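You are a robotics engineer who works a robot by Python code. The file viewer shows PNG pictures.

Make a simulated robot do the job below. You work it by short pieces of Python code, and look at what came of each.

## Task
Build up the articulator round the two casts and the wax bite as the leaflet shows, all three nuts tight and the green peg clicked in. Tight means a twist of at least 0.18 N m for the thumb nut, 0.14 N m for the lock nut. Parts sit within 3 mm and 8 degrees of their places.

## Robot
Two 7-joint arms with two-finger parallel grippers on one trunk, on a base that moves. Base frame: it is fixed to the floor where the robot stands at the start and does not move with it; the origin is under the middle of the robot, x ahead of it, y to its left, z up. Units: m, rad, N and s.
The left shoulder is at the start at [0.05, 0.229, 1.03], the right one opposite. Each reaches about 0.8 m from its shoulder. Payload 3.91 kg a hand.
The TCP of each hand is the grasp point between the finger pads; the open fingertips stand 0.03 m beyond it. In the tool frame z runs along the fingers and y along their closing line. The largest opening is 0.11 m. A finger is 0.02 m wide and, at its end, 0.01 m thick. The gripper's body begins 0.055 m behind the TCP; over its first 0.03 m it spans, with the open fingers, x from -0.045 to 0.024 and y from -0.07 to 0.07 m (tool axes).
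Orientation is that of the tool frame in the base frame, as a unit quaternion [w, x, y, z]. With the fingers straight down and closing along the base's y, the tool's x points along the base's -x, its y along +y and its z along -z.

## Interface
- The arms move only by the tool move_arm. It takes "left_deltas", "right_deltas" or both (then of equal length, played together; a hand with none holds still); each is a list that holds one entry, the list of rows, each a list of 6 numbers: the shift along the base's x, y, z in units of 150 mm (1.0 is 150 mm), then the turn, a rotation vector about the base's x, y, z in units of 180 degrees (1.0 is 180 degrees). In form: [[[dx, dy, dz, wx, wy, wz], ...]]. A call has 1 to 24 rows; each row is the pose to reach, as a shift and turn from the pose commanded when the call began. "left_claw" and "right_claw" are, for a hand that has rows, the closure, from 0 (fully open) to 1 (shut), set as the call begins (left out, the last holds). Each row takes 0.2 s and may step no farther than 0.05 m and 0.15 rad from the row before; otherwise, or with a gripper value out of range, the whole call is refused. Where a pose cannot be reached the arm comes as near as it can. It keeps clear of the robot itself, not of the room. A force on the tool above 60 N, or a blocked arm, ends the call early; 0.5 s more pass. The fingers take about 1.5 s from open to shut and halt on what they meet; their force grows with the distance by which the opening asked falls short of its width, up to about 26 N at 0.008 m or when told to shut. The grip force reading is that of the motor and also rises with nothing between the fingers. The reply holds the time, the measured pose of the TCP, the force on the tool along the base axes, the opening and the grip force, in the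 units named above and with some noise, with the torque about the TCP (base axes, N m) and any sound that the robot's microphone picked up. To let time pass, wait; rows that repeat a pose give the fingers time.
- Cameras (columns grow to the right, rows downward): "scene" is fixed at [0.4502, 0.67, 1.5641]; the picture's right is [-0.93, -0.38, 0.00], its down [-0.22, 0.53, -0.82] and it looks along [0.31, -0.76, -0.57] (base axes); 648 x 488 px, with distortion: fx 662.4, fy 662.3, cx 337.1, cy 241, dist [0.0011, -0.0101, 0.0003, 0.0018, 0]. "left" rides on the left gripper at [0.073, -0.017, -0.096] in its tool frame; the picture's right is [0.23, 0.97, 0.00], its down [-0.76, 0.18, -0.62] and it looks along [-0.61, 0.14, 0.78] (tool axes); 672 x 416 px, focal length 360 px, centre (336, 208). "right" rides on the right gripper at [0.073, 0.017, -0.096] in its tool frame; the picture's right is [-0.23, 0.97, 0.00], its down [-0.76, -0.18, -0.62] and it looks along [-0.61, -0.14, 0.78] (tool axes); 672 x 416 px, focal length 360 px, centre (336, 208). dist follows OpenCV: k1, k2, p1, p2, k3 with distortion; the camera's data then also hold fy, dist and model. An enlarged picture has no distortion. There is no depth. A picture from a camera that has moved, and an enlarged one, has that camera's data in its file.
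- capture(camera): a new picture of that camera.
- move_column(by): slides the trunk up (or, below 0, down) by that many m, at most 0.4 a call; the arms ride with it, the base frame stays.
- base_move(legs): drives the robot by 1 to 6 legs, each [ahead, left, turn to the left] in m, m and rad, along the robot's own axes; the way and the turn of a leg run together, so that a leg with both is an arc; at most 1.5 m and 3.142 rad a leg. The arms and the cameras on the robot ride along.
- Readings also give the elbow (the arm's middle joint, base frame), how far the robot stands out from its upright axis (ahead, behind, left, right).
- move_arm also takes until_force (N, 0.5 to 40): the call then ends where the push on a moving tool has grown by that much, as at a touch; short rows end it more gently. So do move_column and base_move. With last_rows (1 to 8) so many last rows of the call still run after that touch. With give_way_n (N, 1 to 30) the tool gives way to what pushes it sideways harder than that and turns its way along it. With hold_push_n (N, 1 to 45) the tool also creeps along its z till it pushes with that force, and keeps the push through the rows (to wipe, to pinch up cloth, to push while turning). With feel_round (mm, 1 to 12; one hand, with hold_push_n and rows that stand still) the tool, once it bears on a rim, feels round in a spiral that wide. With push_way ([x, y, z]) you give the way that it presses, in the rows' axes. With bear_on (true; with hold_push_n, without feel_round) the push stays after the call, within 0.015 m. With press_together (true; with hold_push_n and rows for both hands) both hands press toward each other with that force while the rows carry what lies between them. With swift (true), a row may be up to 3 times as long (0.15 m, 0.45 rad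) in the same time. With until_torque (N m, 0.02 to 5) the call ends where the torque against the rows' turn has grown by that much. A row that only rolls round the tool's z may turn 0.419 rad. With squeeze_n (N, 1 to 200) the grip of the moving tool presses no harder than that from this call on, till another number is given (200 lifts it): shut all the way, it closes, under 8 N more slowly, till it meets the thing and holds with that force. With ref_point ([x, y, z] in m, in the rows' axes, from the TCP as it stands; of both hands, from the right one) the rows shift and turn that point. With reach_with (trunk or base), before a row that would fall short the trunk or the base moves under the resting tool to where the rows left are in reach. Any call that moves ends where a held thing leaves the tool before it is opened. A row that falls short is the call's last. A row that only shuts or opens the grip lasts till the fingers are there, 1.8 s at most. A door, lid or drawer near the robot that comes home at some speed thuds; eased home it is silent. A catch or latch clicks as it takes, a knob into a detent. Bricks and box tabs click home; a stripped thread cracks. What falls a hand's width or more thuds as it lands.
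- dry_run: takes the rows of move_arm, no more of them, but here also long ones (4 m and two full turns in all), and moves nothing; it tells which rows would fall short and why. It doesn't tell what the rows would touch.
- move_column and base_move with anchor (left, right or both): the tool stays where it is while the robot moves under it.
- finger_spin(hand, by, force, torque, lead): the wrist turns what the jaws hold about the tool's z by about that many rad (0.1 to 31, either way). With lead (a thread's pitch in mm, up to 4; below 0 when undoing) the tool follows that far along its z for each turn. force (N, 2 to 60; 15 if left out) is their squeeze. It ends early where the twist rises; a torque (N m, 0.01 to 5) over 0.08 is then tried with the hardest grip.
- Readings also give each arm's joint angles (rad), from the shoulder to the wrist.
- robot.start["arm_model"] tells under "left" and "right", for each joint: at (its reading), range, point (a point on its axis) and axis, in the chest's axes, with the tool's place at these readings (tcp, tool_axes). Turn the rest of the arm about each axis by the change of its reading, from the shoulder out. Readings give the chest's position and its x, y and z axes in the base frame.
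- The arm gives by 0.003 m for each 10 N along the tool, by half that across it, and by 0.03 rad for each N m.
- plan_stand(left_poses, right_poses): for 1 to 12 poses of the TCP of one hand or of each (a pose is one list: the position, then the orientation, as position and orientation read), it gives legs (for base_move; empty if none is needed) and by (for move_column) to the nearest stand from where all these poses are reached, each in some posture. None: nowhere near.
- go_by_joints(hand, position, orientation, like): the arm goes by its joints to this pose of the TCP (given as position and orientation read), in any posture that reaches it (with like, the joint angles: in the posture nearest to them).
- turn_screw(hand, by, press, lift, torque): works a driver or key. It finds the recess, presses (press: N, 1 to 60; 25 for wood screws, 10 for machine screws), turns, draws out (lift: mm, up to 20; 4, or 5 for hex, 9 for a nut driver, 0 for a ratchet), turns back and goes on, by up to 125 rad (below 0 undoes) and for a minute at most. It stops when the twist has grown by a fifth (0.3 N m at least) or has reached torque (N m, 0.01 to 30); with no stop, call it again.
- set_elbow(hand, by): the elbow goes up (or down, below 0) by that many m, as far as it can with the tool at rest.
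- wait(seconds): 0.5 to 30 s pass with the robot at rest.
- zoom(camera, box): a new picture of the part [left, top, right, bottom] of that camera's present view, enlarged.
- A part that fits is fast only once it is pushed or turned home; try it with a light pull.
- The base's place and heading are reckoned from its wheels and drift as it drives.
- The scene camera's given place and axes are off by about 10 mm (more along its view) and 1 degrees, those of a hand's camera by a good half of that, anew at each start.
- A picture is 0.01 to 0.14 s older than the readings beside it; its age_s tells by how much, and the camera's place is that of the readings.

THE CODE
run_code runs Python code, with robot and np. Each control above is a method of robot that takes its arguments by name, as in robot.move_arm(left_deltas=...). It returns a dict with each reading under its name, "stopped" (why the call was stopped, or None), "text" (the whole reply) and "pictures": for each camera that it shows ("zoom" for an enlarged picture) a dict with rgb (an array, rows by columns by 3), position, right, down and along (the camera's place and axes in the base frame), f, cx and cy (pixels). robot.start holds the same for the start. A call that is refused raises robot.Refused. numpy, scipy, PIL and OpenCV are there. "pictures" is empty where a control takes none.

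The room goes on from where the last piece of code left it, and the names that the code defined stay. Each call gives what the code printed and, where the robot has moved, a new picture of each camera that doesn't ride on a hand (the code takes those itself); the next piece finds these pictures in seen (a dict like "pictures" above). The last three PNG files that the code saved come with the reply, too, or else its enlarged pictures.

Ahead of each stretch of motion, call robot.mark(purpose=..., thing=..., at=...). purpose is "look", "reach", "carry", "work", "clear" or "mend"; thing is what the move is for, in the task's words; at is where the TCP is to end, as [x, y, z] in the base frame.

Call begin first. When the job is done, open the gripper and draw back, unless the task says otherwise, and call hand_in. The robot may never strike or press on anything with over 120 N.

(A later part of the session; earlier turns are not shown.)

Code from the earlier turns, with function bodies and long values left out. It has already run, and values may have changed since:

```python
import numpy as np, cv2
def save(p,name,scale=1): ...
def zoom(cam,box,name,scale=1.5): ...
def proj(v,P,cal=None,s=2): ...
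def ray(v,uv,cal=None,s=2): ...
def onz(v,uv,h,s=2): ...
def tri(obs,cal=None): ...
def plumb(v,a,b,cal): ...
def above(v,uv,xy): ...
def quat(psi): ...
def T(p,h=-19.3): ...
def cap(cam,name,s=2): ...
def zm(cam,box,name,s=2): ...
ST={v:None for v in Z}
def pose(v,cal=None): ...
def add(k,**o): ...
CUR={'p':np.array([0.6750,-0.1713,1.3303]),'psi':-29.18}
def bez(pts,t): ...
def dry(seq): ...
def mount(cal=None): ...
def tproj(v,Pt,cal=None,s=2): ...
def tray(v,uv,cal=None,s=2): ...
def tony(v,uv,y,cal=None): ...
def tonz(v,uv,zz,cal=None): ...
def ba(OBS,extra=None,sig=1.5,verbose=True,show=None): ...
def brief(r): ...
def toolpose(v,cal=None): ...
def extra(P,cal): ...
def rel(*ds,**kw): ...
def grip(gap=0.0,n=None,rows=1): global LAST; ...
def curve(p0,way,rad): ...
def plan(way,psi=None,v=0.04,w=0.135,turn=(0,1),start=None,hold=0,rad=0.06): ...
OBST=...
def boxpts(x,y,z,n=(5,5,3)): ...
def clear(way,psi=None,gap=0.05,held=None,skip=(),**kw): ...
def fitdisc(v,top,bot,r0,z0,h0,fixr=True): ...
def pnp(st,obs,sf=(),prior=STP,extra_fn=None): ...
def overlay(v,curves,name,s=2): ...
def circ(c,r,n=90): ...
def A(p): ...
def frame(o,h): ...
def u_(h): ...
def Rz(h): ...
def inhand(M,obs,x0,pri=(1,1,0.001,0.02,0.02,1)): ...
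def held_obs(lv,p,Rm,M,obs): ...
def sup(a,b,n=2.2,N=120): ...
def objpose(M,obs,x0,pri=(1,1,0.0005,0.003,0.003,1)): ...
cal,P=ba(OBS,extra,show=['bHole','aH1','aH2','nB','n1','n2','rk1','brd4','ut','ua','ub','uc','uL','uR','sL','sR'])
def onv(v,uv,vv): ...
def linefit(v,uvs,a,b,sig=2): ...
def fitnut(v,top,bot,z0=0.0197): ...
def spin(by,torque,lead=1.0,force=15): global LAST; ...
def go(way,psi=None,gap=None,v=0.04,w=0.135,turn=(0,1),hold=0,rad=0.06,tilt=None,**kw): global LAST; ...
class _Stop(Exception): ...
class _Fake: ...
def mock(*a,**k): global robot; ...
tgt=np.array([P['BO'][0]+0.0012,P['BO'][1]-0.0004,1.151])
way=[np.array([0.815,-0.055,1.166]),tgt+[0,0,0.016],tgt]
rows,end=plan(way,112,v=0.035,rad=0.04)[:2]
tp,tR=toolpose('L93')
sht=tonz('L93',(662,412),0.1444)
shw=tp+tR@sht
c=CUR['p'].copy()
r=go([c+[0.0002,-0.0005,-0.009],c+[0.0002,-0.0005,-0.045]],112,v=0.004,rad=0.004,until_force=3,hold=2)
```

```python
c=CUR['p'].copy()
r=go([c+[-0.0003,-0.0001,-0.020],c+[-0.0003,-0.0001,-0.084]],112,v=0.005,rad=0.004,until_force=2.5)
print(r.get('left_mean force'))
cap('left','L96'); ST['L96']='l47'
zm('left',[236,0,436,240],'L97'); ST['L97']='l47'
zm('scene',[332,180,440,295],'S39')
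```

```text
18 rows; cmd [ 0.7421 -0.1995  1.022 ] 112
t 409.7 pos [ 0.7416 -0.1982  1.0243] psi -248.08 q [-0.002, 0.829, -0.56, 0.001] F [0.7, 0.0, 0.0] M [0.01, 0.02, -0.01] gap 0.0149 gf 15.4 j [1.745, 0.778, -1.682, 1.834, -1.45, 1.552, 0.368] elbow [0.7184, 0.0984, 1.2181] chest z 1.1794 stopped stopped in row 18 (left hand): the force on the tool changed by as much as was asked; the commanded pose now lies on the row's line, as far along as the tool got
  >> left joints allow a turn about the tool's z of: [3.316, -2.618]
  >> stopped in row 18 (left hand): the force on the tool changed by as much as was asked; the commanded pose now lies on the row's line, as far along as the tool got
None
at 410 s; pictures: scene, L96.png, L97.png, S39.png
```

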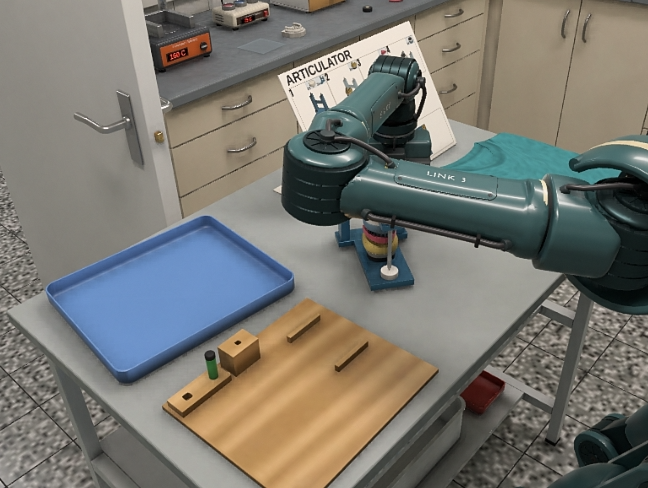

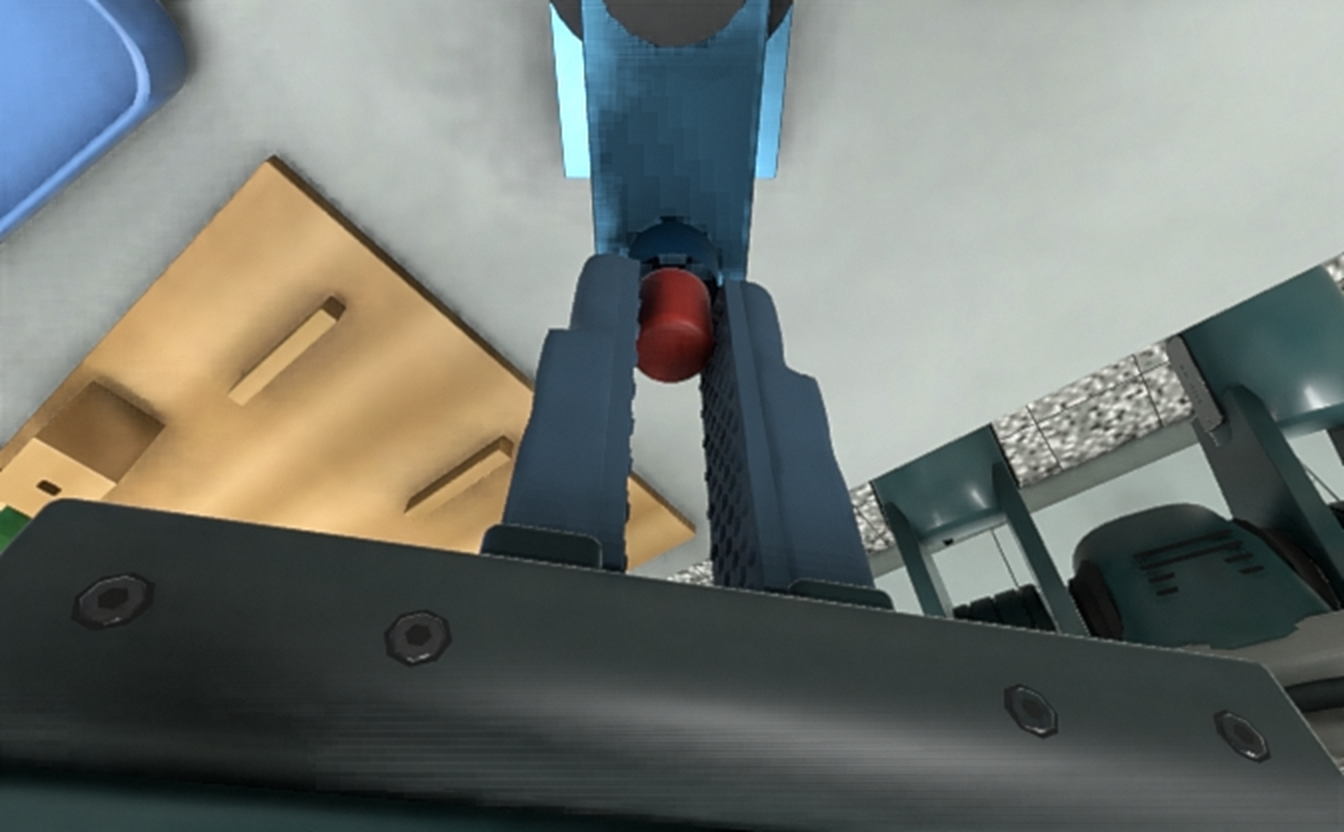

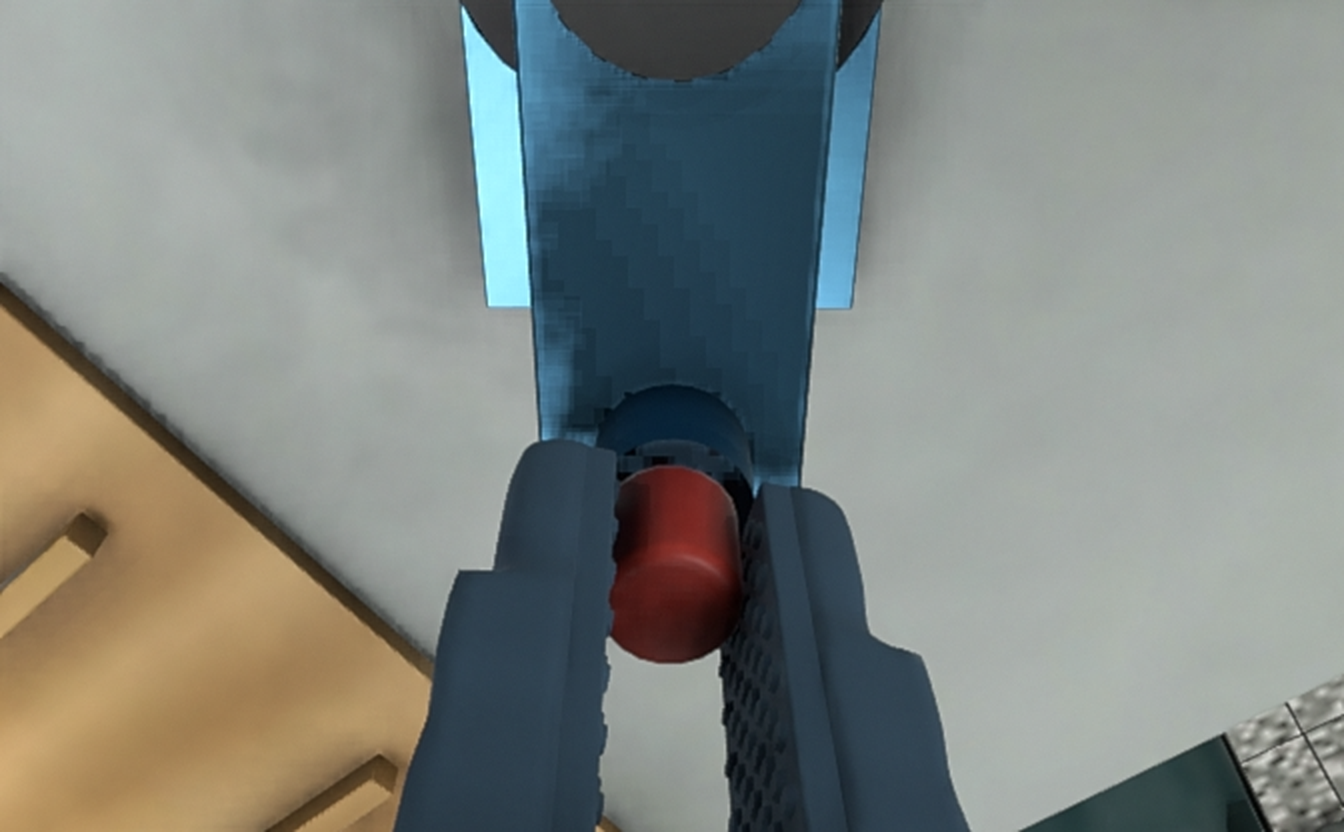

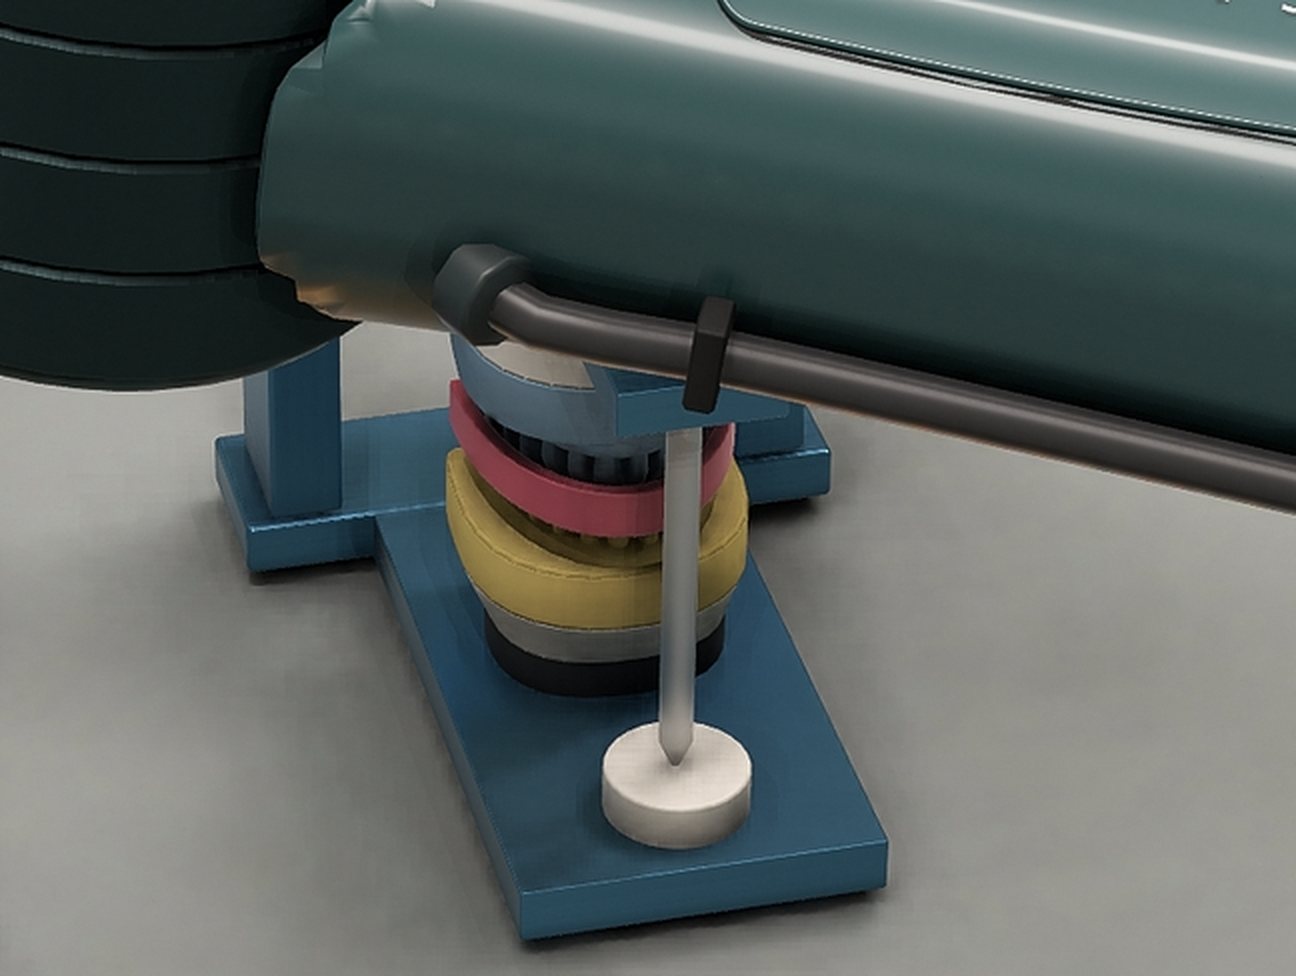

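```python
print(CUR)
OBST['pin']=(0.741,-0.1986,0.008,1.010)
robot.mark(purpose='clear', thing='incisal pin', at=[0.742,-0.199,1.06])
r=grip(0.032)
robot.mark(purpose='reach', thing='green peg', at=[0.8925,0.1203,0.9225])
c=CUR['p'].copy()
tg=np.array([0.8925+0.0012,0.1203-0.0004,0.966])
way=[c+[0,0,0.055],tg+[-0.012,-0.025,0.035],tg]
print(clear(way,95,gap=0.032,skip=(),rad=0.03,turn=(0.25,0.95)))
r=go(way,95,gap=0.032,rad=0.03,turn=(0.25,0.95),hold=1)
cap('left','L98'); ST['L98']='l48'
zm('left',[236,0,436,200],'L99'); ST['L99']='l48'
zm('scene',[322,160,430,268],'S40')
```

```text
{'p': array([ 0.7421, -0.1995,  1.0243]), 'psi': 112}
t 410.5 pos [ 0.7415 -0.1981  1.0242] psi -248.08 q [-0.002, 0.829, -0.56, 0.001] F [-0.3, 0.4, -0.2] M [0.0, 0.02, 0.01] gap 0.032 gf 0.1 j [1.745, 0.778, -1.682, 1.834, -1.45, 1.552, 0.368] elbow [0.7184, 0.0984, 1.2181] chest z 1.1794 stopped None
  >> left joints allow a turn about the tool's z of: [3.316, -2.618]
12 rows; near: {('fing', 'pin'): 0.0073, ('fing', 'boss'): 0.0033, ('fing', 'green'): 0.023}
0.0033
13 rows; cmd [0.8937 0.1199 0.966 ] 95
t 413.3 pos [0.8932 0.1206 0.9655] psi -264.89 q [0.0, 0.738, -0.675, -0.002] F [0.0, 0.0, -0.4] M [-0.04, 0.01, 0.03] gap 0.032 gf 0.0 j [1.581, 1.389, -1.67, 1.436, -1.559, 1.485, -0.925] elbow [0.6281, 0.264, 1.1839] chest z 1.1821 stopped None
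  >> left joints allow a turn about the tool's z of: [2.094, -3.84]
at 413 s; pictures: scene, L98.png, L99.png, S40.png
```

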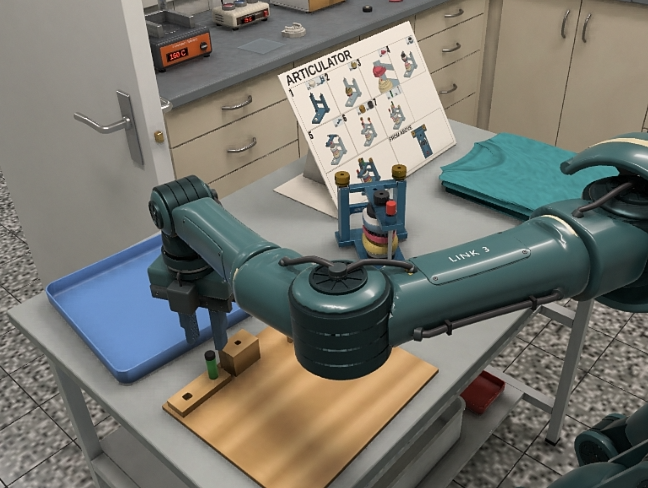

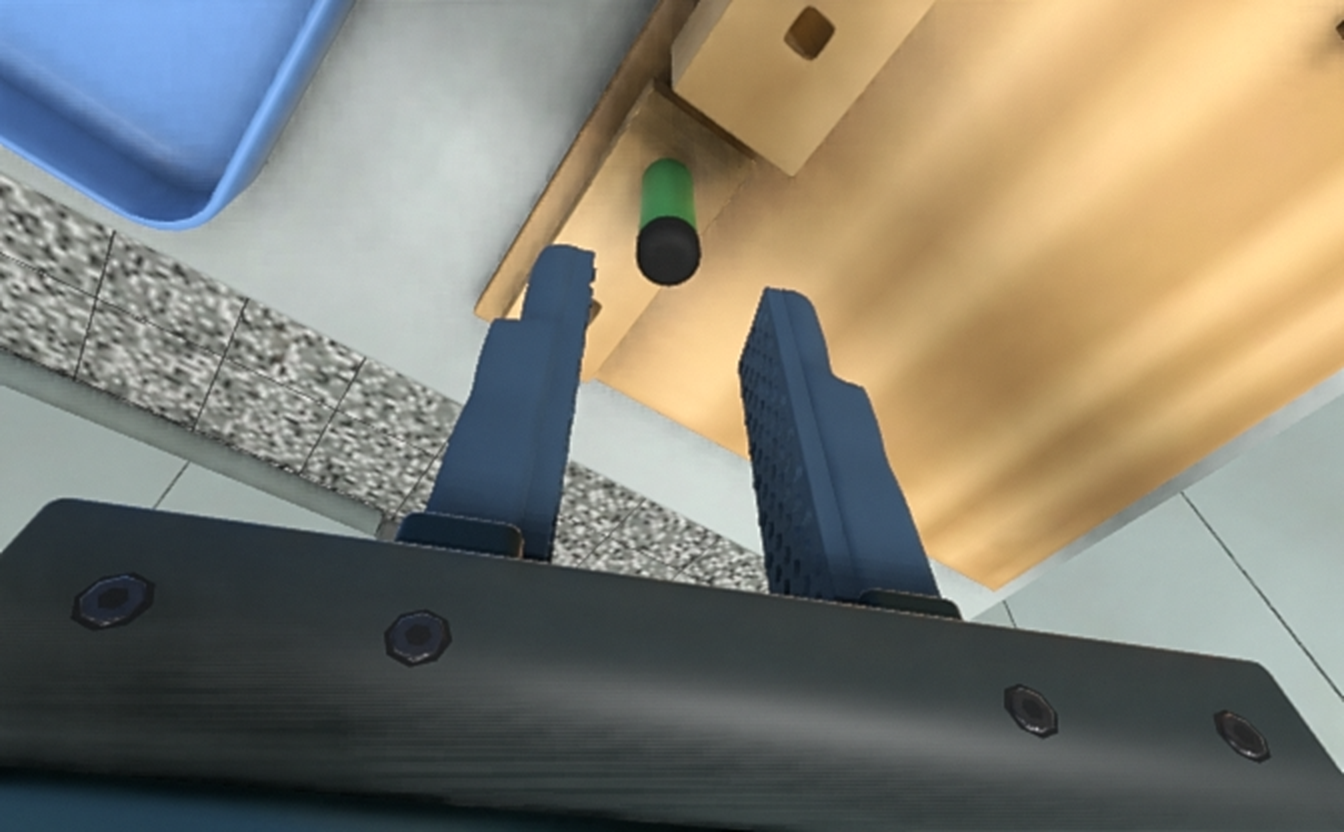

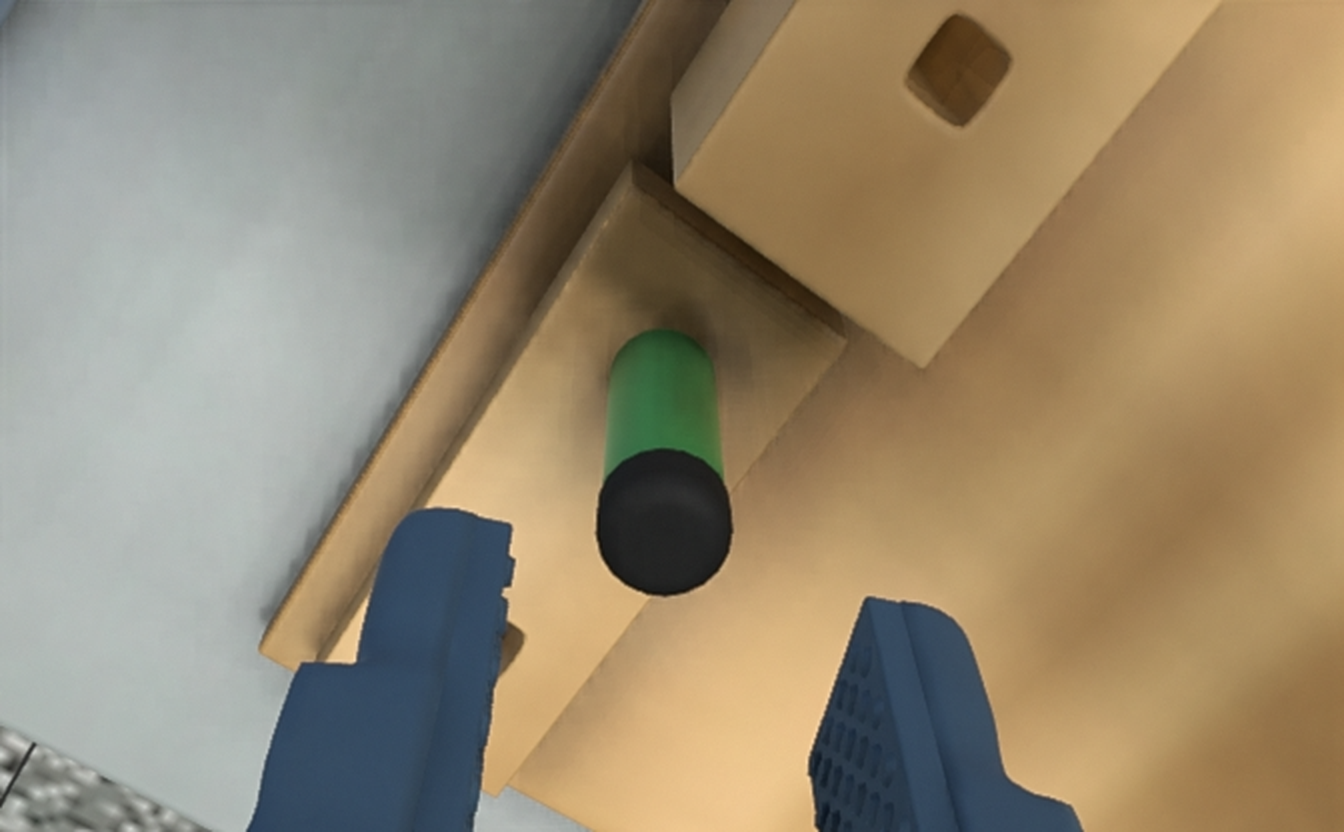

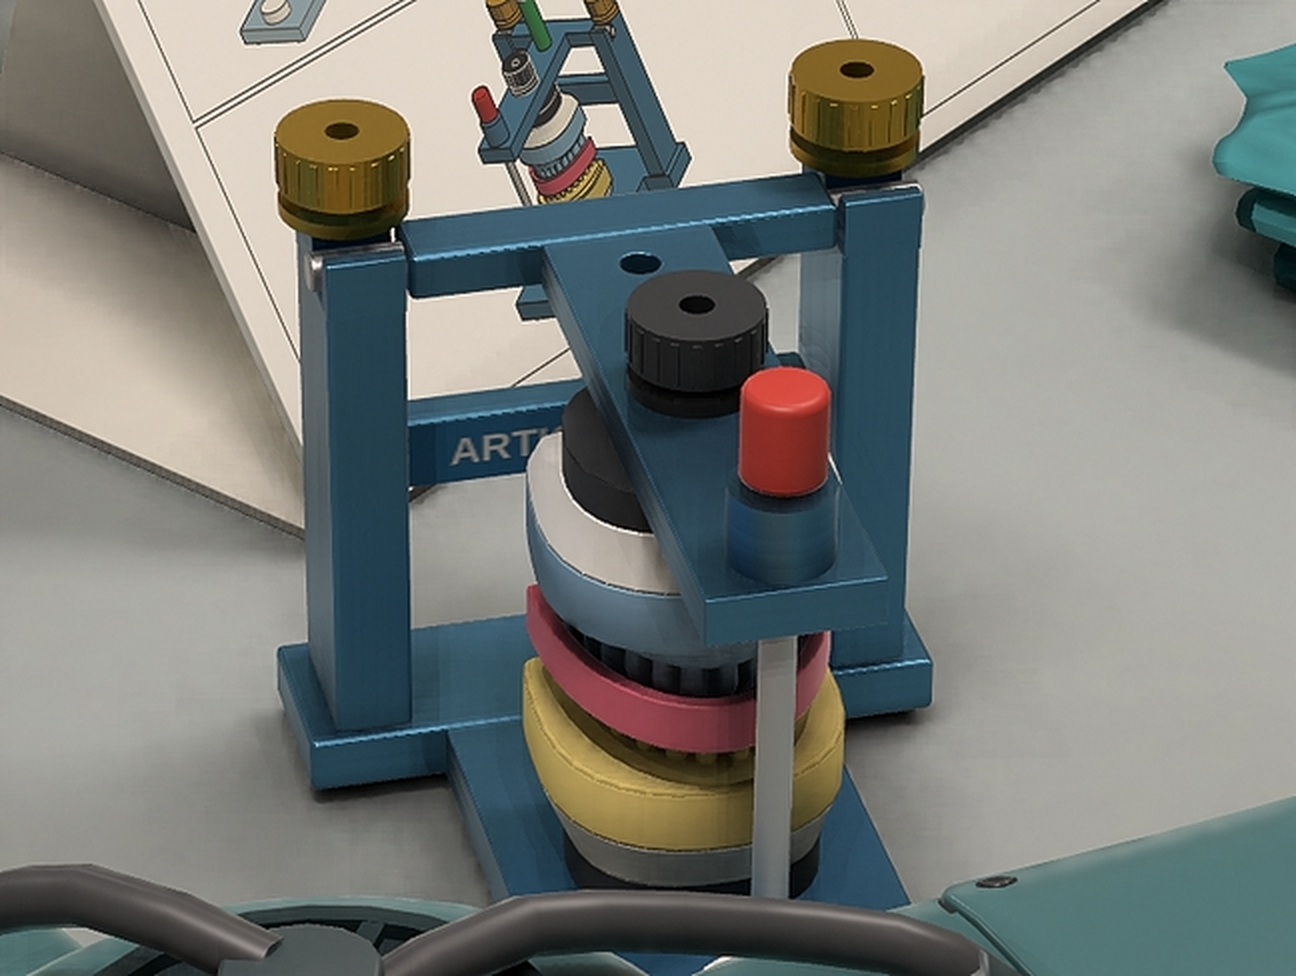

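```python
P['bh']=np.array([0.8776,0.072,0.8977])
pnp('l48',[('L99','blk1',(923,368)),('L99','blk3',(675,187)),('L99','bh',(959,70)),('L99','brd3',(259,652)),('L99','rk1',(496,797)),('L98','brd4',(996,591))])
tp,tR=toolpose('L99'); print(tp,tR)
gb=onz('L99',(662,381),0.8697); gt=onz('L99',(664.5,532),0.9125); print(gb,gt)
print('radius',np.linalg.norm(onz('L99',(608,381),0.8697)-onz('L99',(716,381),0.8697))/2,np.linalg.norm(onz('L99',(597,525),0.911)-onz('L99',(732,525),0.911))/2)
d=(gb+gt)/2-tp; d[2]=0; print(d)
```

```text
l48 [ 0.0003 -0.0003 -0.0008  0.0002 -0.      0.0014] res [-1.  -1.3  0.8  0.8 -0.8 -0.5  0.5  1.3  0.9 -0.6 -0.1  0.5]
[0.8919 0.1215 0.9659] [[ 0.0873 -0.9962 -0.0013]
 [-0.9962 -0.0873  0.0026]
 [-0.0027  0.0011 -1.    ]]
[0.8924 0.1211 0.8697] [0.8923 0.1212 0.9125]
radius 0.007060720356790741 0.0073853112563325995
[ 0.0005 -0.0003  0.    ]
at 413 s; pictures: none, as the robot has not moved
```

```python
c=CUR['p'].copy()
r=go([c+[0.0003,-0.0002,-0.0455]],95,v=0.014,hold=1)
cap('left','L100'); ST['L100']='l49'
r=grip(0,200)
cap('left','L101'); ST['L101']='l50'
zm('left',[236,0,436,240],'L102'); ST['L102']='l50'
zm('scene',[160,300,268,408],'S41')
```

```text
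6 rows; cmd [0.894  0.1197 0.9205] 95
t 414.6 pos [0.8928 0.1213 0.9212] psi -264.89 q [0.0, 0.738, -0.675, -0.002] F [0.5, 0.4, 0.2] M [0.01, -0.01, -0.02] gap 0.032 gf 0.1 j [1.489, 1.367, -1.702, 1.412, -1.557, 1.363, -0.927] elbow [0.6333, 0.2547, 1.1744] chest z 1.1821 stopped None
  >> left joints allow a turn about the tool's z of: [1.92, -3.84]
t 415.8 pos [0.8929 0.1213 0.9212] psi -264.89 q [-0.001, 0.738, -0.675, -0.001] F [-0.2, 0.1, 0.4] M [0.01, 0.0, 0.0] gap 0.0136 gf 26.2 j [1.489, 1.367, -1.702, 1.41, -1.557, 1.363, -0.927] elbow [0.6333, 0.2547, 1.1744] chest z 1.1821 stopped None
  >> left joints allow a turn about the tool's z of: [1.92, -3.84]
at 416 s; pictures: scene, L101.png, L102.png, S41.png
```

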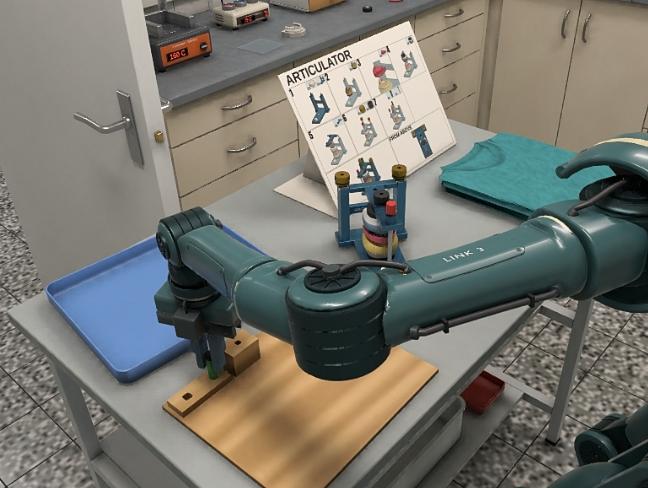

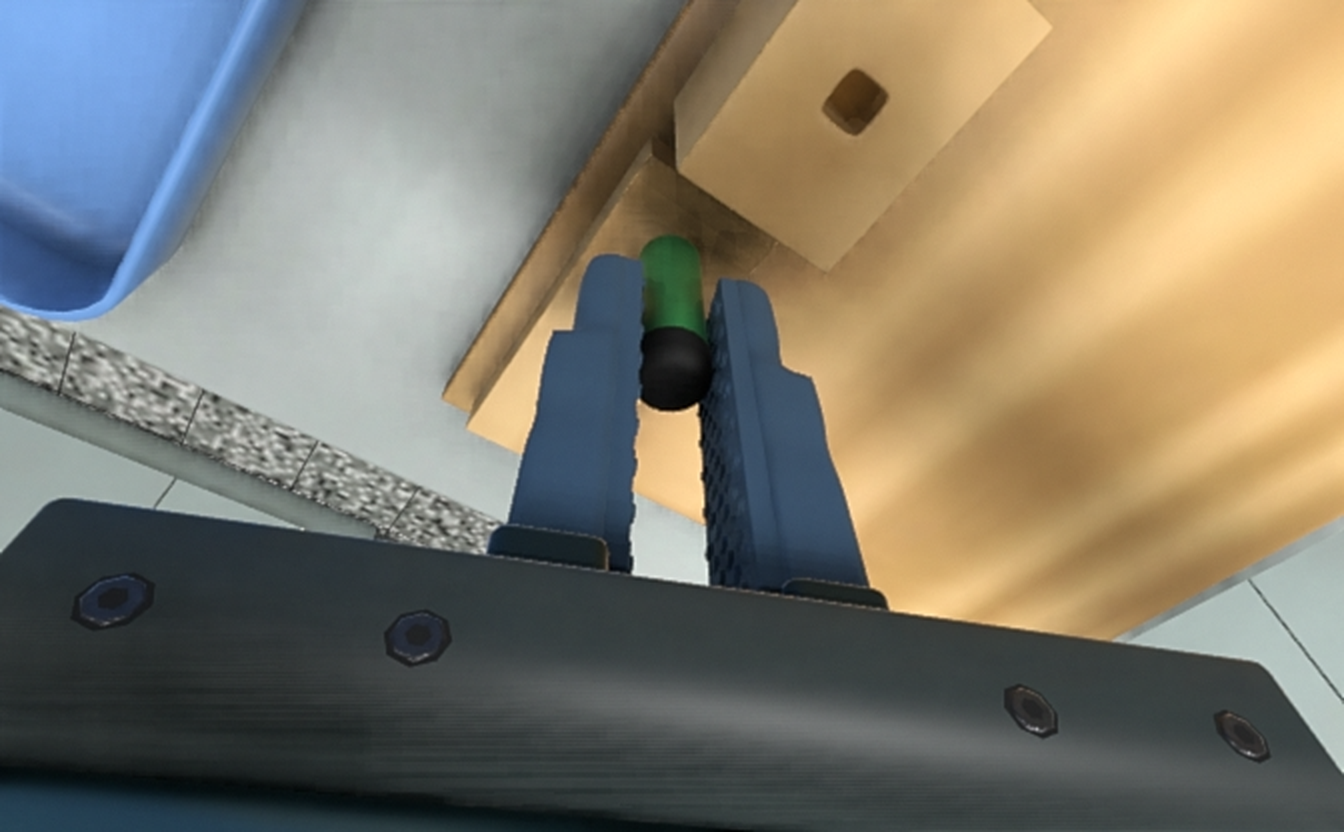

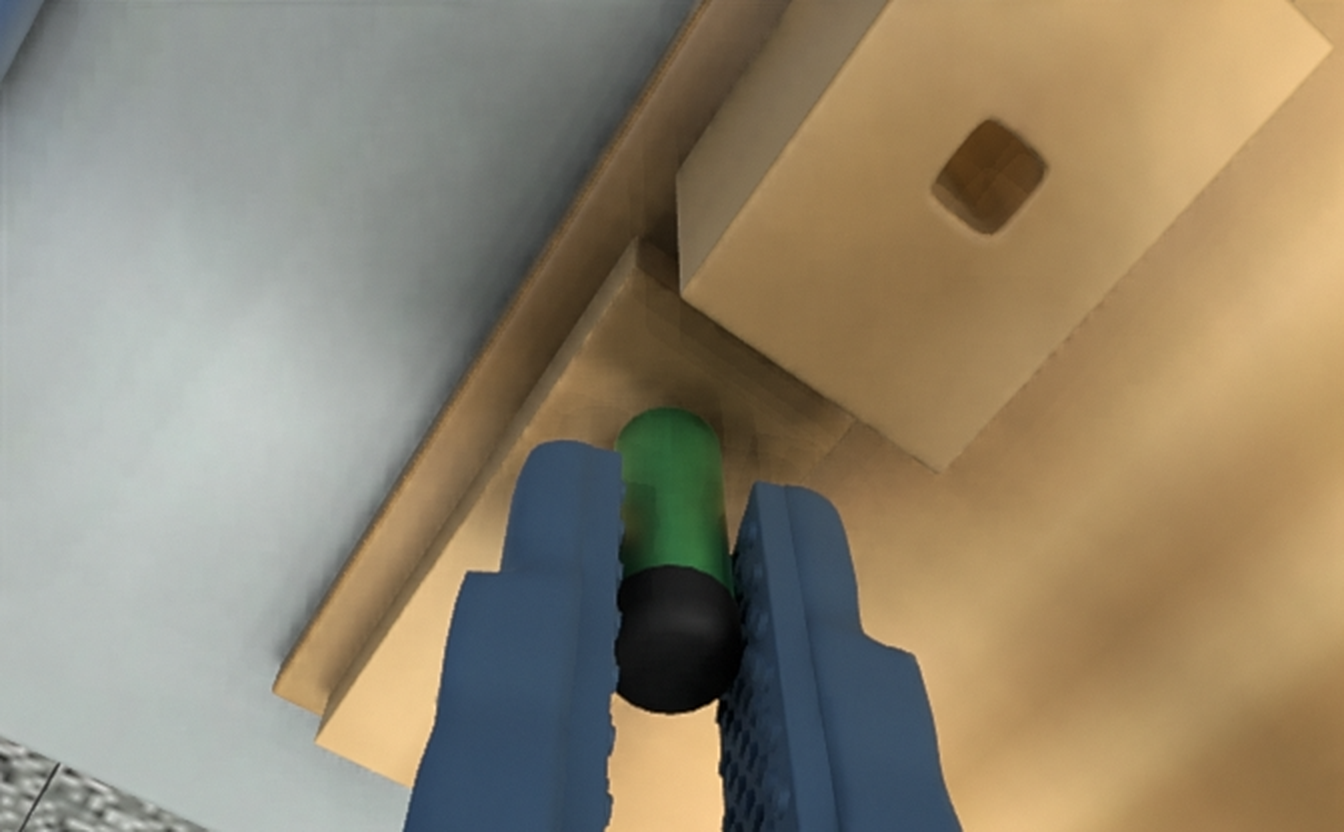

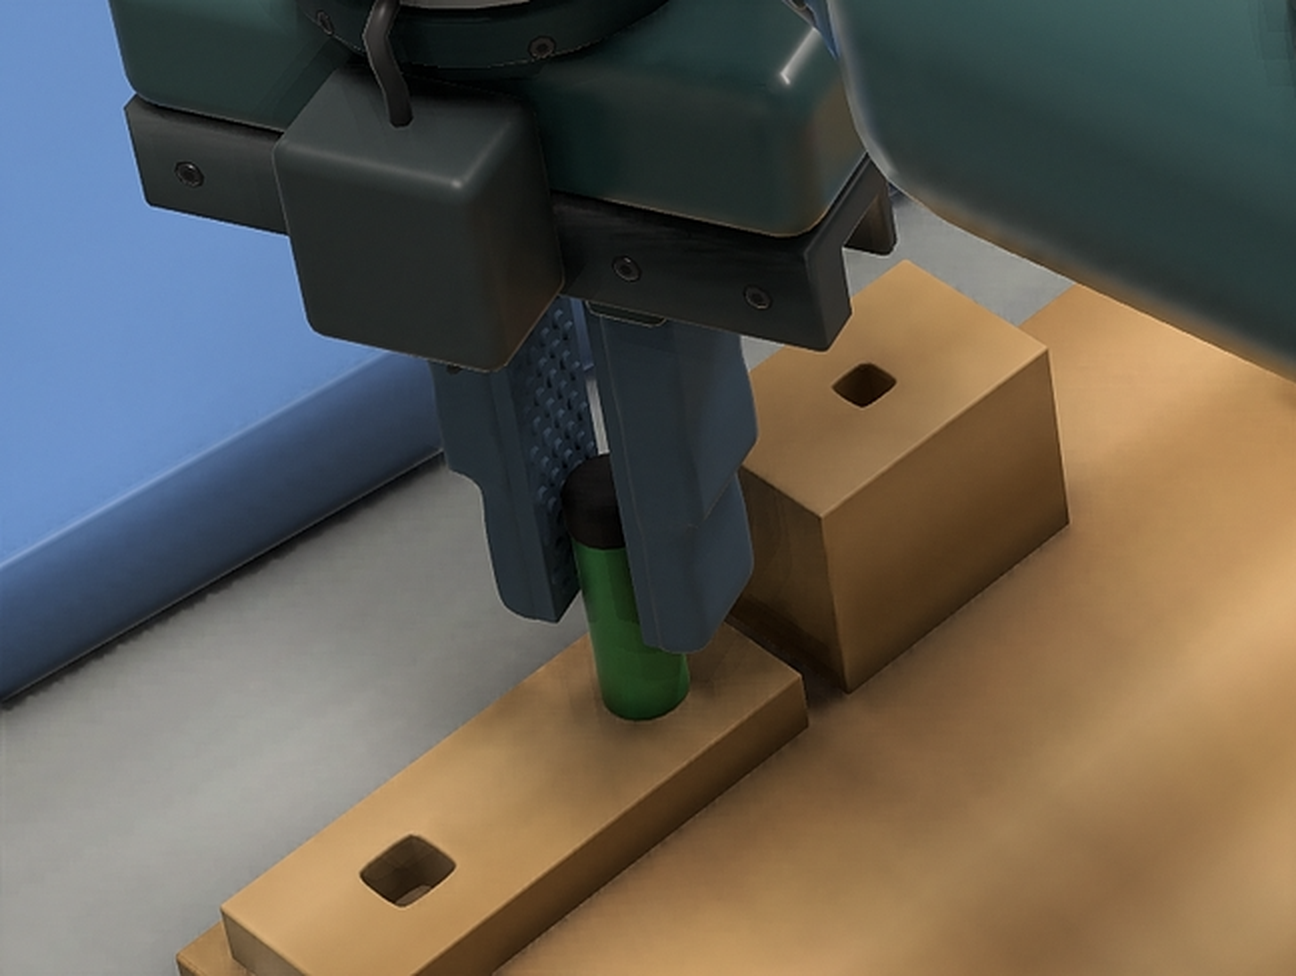

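```python
pnp('l50',[('L102','blk1',(940,473)),('L102','blk3',(681,295)),('L102','bh',(989,176)),('L102','brd3',(272,690)),('L102','rk2',(316,742)),('L102','blk2',(1333,46))])
tp,tR=toolpose('L102'); print(tp,tR)
zb=tp[2]-0.8697; print('body bottom tool z',zb, tonz('L102',(667.5,455),zb), tonz('L102',(675,650),zb-0.042))
robot.mark(purpose='carry', thing='green peg', at=[0.802,-0.286,1.027])
r=go([CUR['p']+[0,0,0.040]],95,v=0.012,hold=1)
cap('left','L103'); ST['L103']='l51'
zm('left',[256,40,416,200],'L104'); ST['L104']='l51'
zm('scene',[160,300,268,381],'S42')
```

```text
l50 [ 0.0003 -0.0004  0.0006  0.0012 -0.0009  0.0023] res [-0.5 -0.5  1.4  1.8  0.2  1.1  0.7  2.  -1.1 -0.5 -0.8 -2.9]
[0.8923 0.1206 0.9209] [[ 0.0897 -0.996  -0.0004]
 [-0.9959 -0.0897  0.0055]
 [-0.0056 -0.0001 -1.    ]]
body bottom tool z 0.05124149844735515 [-0.0001 -0.0001  0.0512] [-0.0008  0.0006  0.0092]
6 rows; cmd [0.894  0.1197 0.9605] 95
t 417.1 pos [0.8935 0.1202 0.9604] psi -264.89 q [-0.001, 0.738, -0.675, -0.001] F [0.4, 0.0, 0.5] M [-0.01, 0.01, -0.01] gap 0.0136 gf 25.8 j [1.55, 1.386, -1.648, 1.435, -1.564, 1.475, -0.923] elbow [0.6318, 0.259, 1.1787] chest z 1.1821 stopped None
  >> left joints allow a turn about the tool's z of: [2.094, -3.84]
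at 417 s; pictures: scene, L103.png, L104.png, S42.png
```

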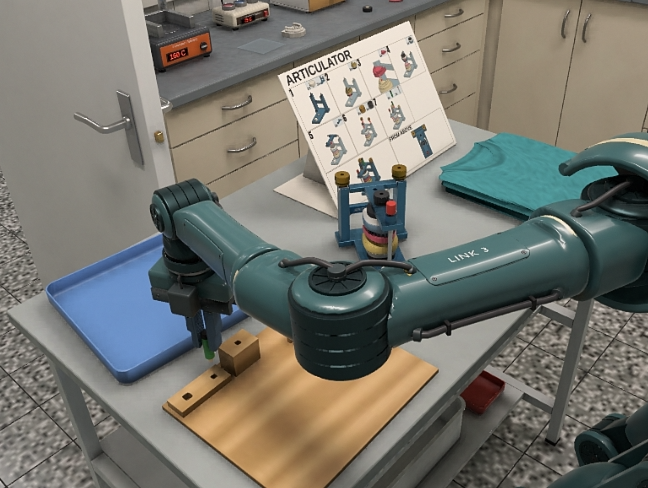

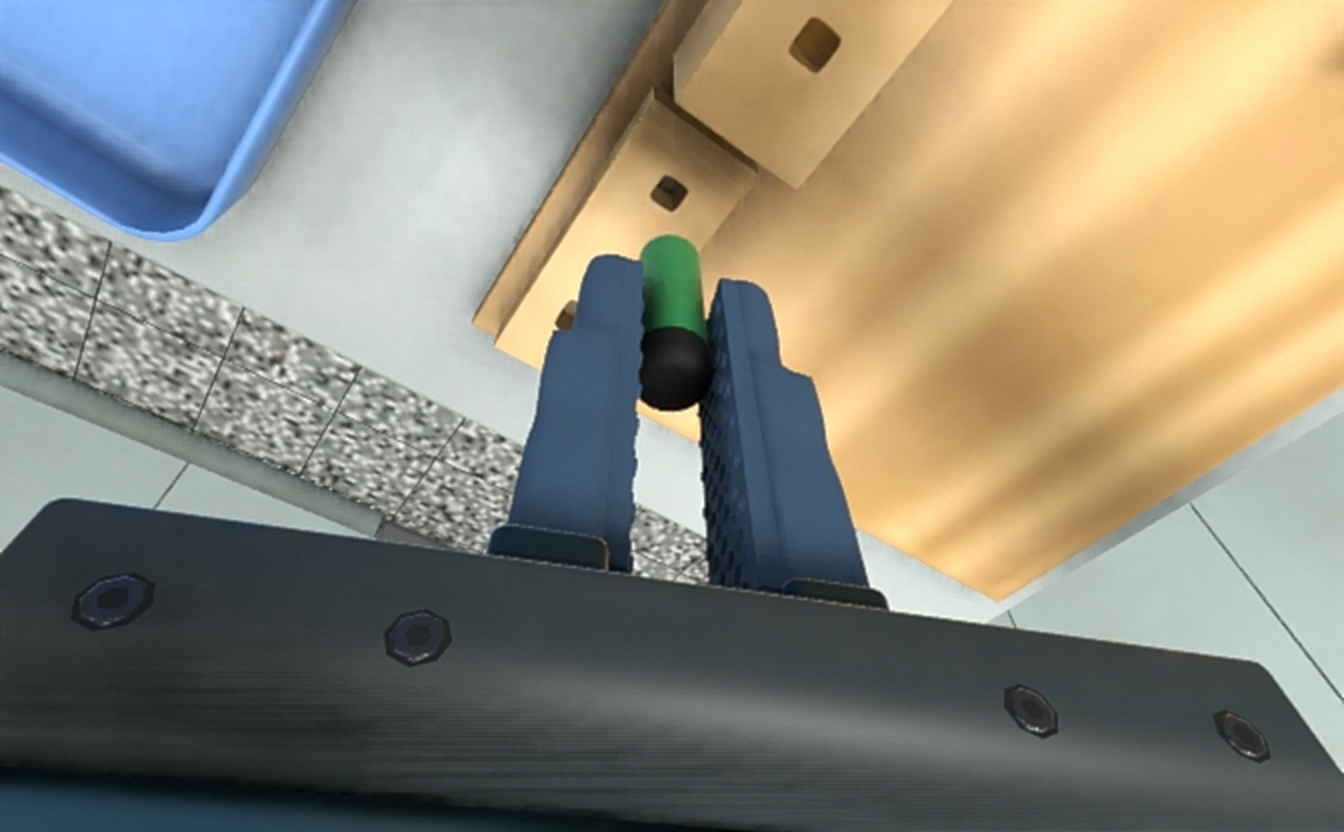

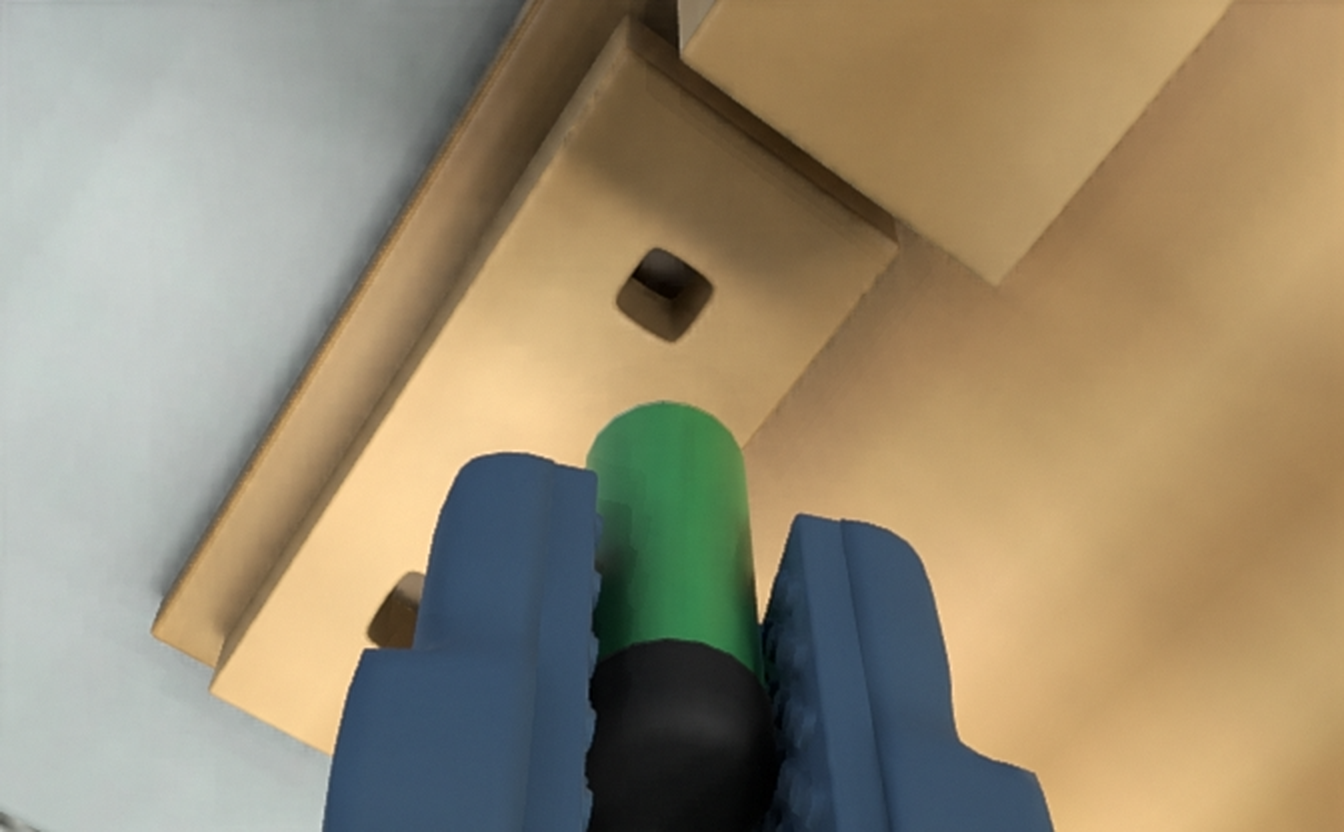

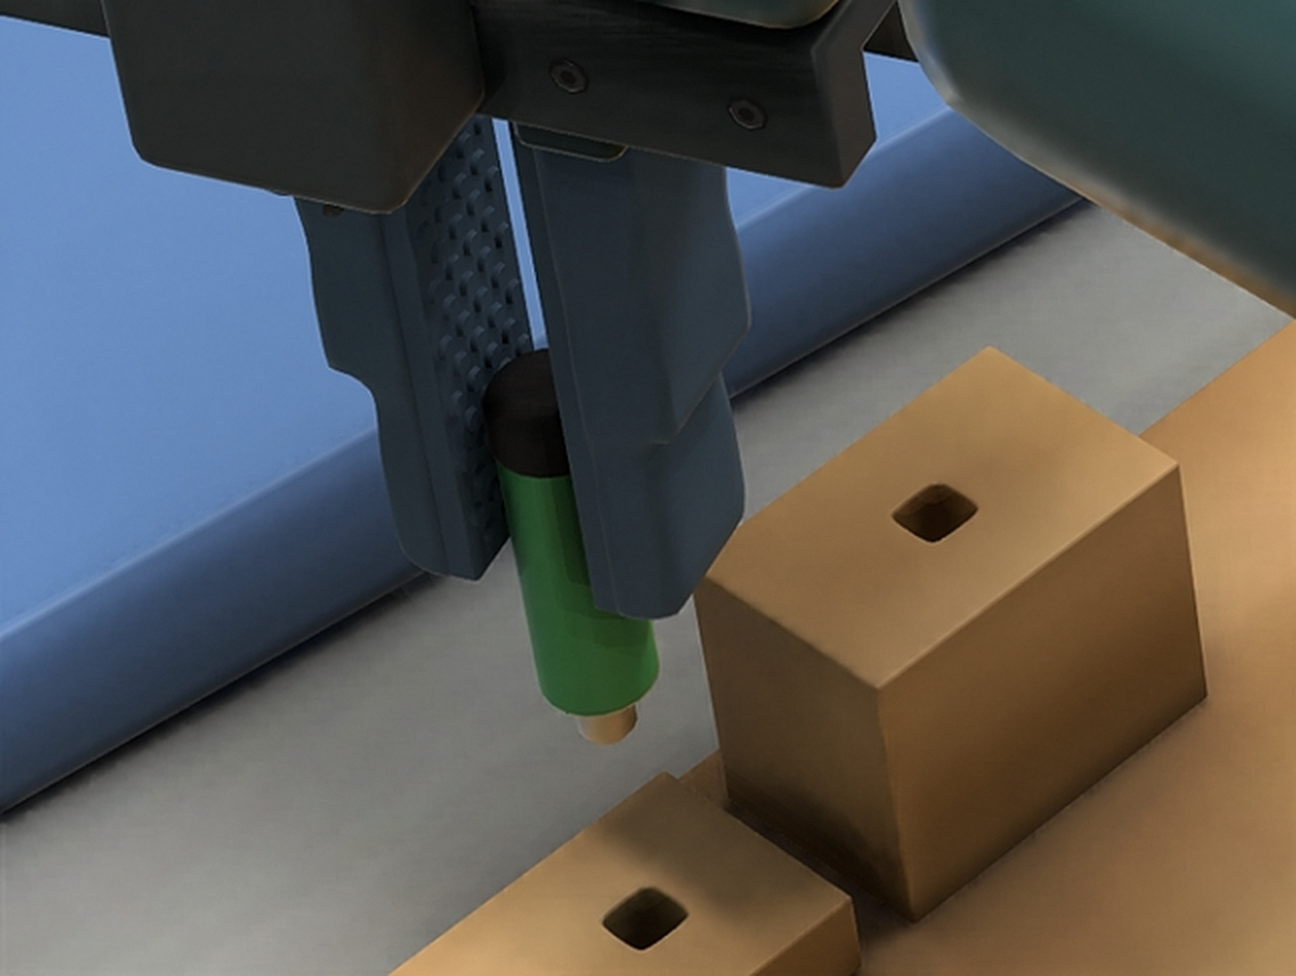

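```python
pnp('l51',[('L104','blk1',(998,286)),('L104','blk3',(681,57)),('L103','bh',(815,45)),('L104','brd3',(151,632)),('L104','rk2',(209,691)),('L103','brd4',(1001,602))])
tp,tR=toolpose('L104'); print(tp,tR)
bb=tri({'L104':(665.5,472),'S42':(600,675)}); print('body bottom',bb,tR.T@(bb-tp))
se=above('S42',(608.5,723),bb[:2]); print('stem end',se,tR.T@(se-tp))
print('rack hole',tri({'L104':(665,294),'S42':(645,918)}))
print('H1 now',onz('S40',(640,264),0.9748),'before',onz('S32',(638,263),0.9748))
tgt=np.array([P['H1'][0]+0.0010,P['H1'][1]-0.0005,0.9748+0.059+0.012])
way=[np.array([0.872,0.02,1.06]),np.array([0.822,-0.20,1.078]),tgt+[0,0,0.028],tgt]
print(clear(way,112,gap=0.014,held=(0.0075,0.059),skip=('green',),rad=0.03,v=0.04))
rows=plan(way,112,v=0.04,rad=0.03)[0]
print(np.round(np.array(rows)[:,:3]*0.15+CUR['p'],4))
```

```text
l51 [-0.0005 -0.0005  0.0003  0.0014 -0.0001  0.0002] res [-1.1 -1.6  1.4  0.5  0.3 -0.7  0.6  2.5 -0.7 -0.5 -0.9  0.6]
[0.8924 0.1207 0.9603] [[ 0.0889 -0.996  -0.0001]
 [-0.996  -0.0889  0.0053]
 [-0.0052 -0.0004 -1.    ]]
body bottom [0.8927 0.1205 0.9097] [ 0.0005 -0.0002  0.0507]
stem end [0.8927 0.1205 0.9019] [ 0.0005 -0.0002  0.0584]
rack hole [0.8924 0.1208 0.87  ]
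H1 now [ 0.8003 -0.2867  0.9748] before [ 0.8008 -0.287   0.9748]
14 rows; near: {('held', 'block'): 0.0099, ('held', 'thumb'): 0.0203, ('held', 'stack'): 0.0224}
0.0099
[[ 0.8916  0.1089  0.9713]
 [ 0.8868  0.0872  0.993 ]
 [ 0.8808  0.0601  1.02  ]
 [ 0.8747  0.0325  1.0465]
 [ 0.867  -0.002   1.0615]
 [ 0.8584 -0.0397  1.0649]
 [ 0.8499 -0.0774  1.068 ]
 [ 0.8413 -0.1151  1.071 ]
 [ 0.8327 -0.1527  1.0741]
 [ 0.8242 -0.1904  1.0768]
 [ 0.8155 -0.2282  1.0766]
 [ 0.8068 -0.2659  1.0741]
 [ 0.8024 -0.2849  1.0573]
 [ 0.802  -0.2865  1.0458]]
at 417 s; pictures: none, as the robot has not moved
```

```python
way=[np.array([0.882,0.06,1.05]),np.array([0.822,-0.20,1.080]),tgt+[0,0,0.028],tgt]
print(clear(way,112,gap=0.014,held=(0.0075,0.059),skip=('green',),rad=0.03,v=0.04))
r=go(way,112,v=0.04,rad=0.03,hold=2,tilt=(-0.002,0.0))
cap('left','L105'); ST['L105']='l52'
zm('left',[256,40,416,200],'L106'); ST['L106']='l52'
zm('scene',[322,150,430,231],'S43')
```

```text
14 rows; near: {('held', 'block'): 0.0106, ('held', 'thumb'): 0.0204, ('held', 'stack'): 0.0224}
0.0106
16 rows; cmd [ 0.802  -0.2865  1.0458] 112
t 420.4 pos [ 0.8013 -0.2859  1.0461] psi -248.24 q [-0.001, 0.828, -0.561, -0.002] F [0.5, 0.4, -0.5] M [0.01, 0.02, -0.01] gap 0.0136 gf 26.9 j [1.74, 0.461, -1.662, 1.321, -1.419, 1.597, 0.175] elbow [0.7219, 0.004, 1.2291] chest z 1.1796 stopped None
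  >> left joints allow a turn about the tool's z of: [3.142, -2.793]
at 420 s; pictures: scene, L105.png, L106.png, S43.png
```

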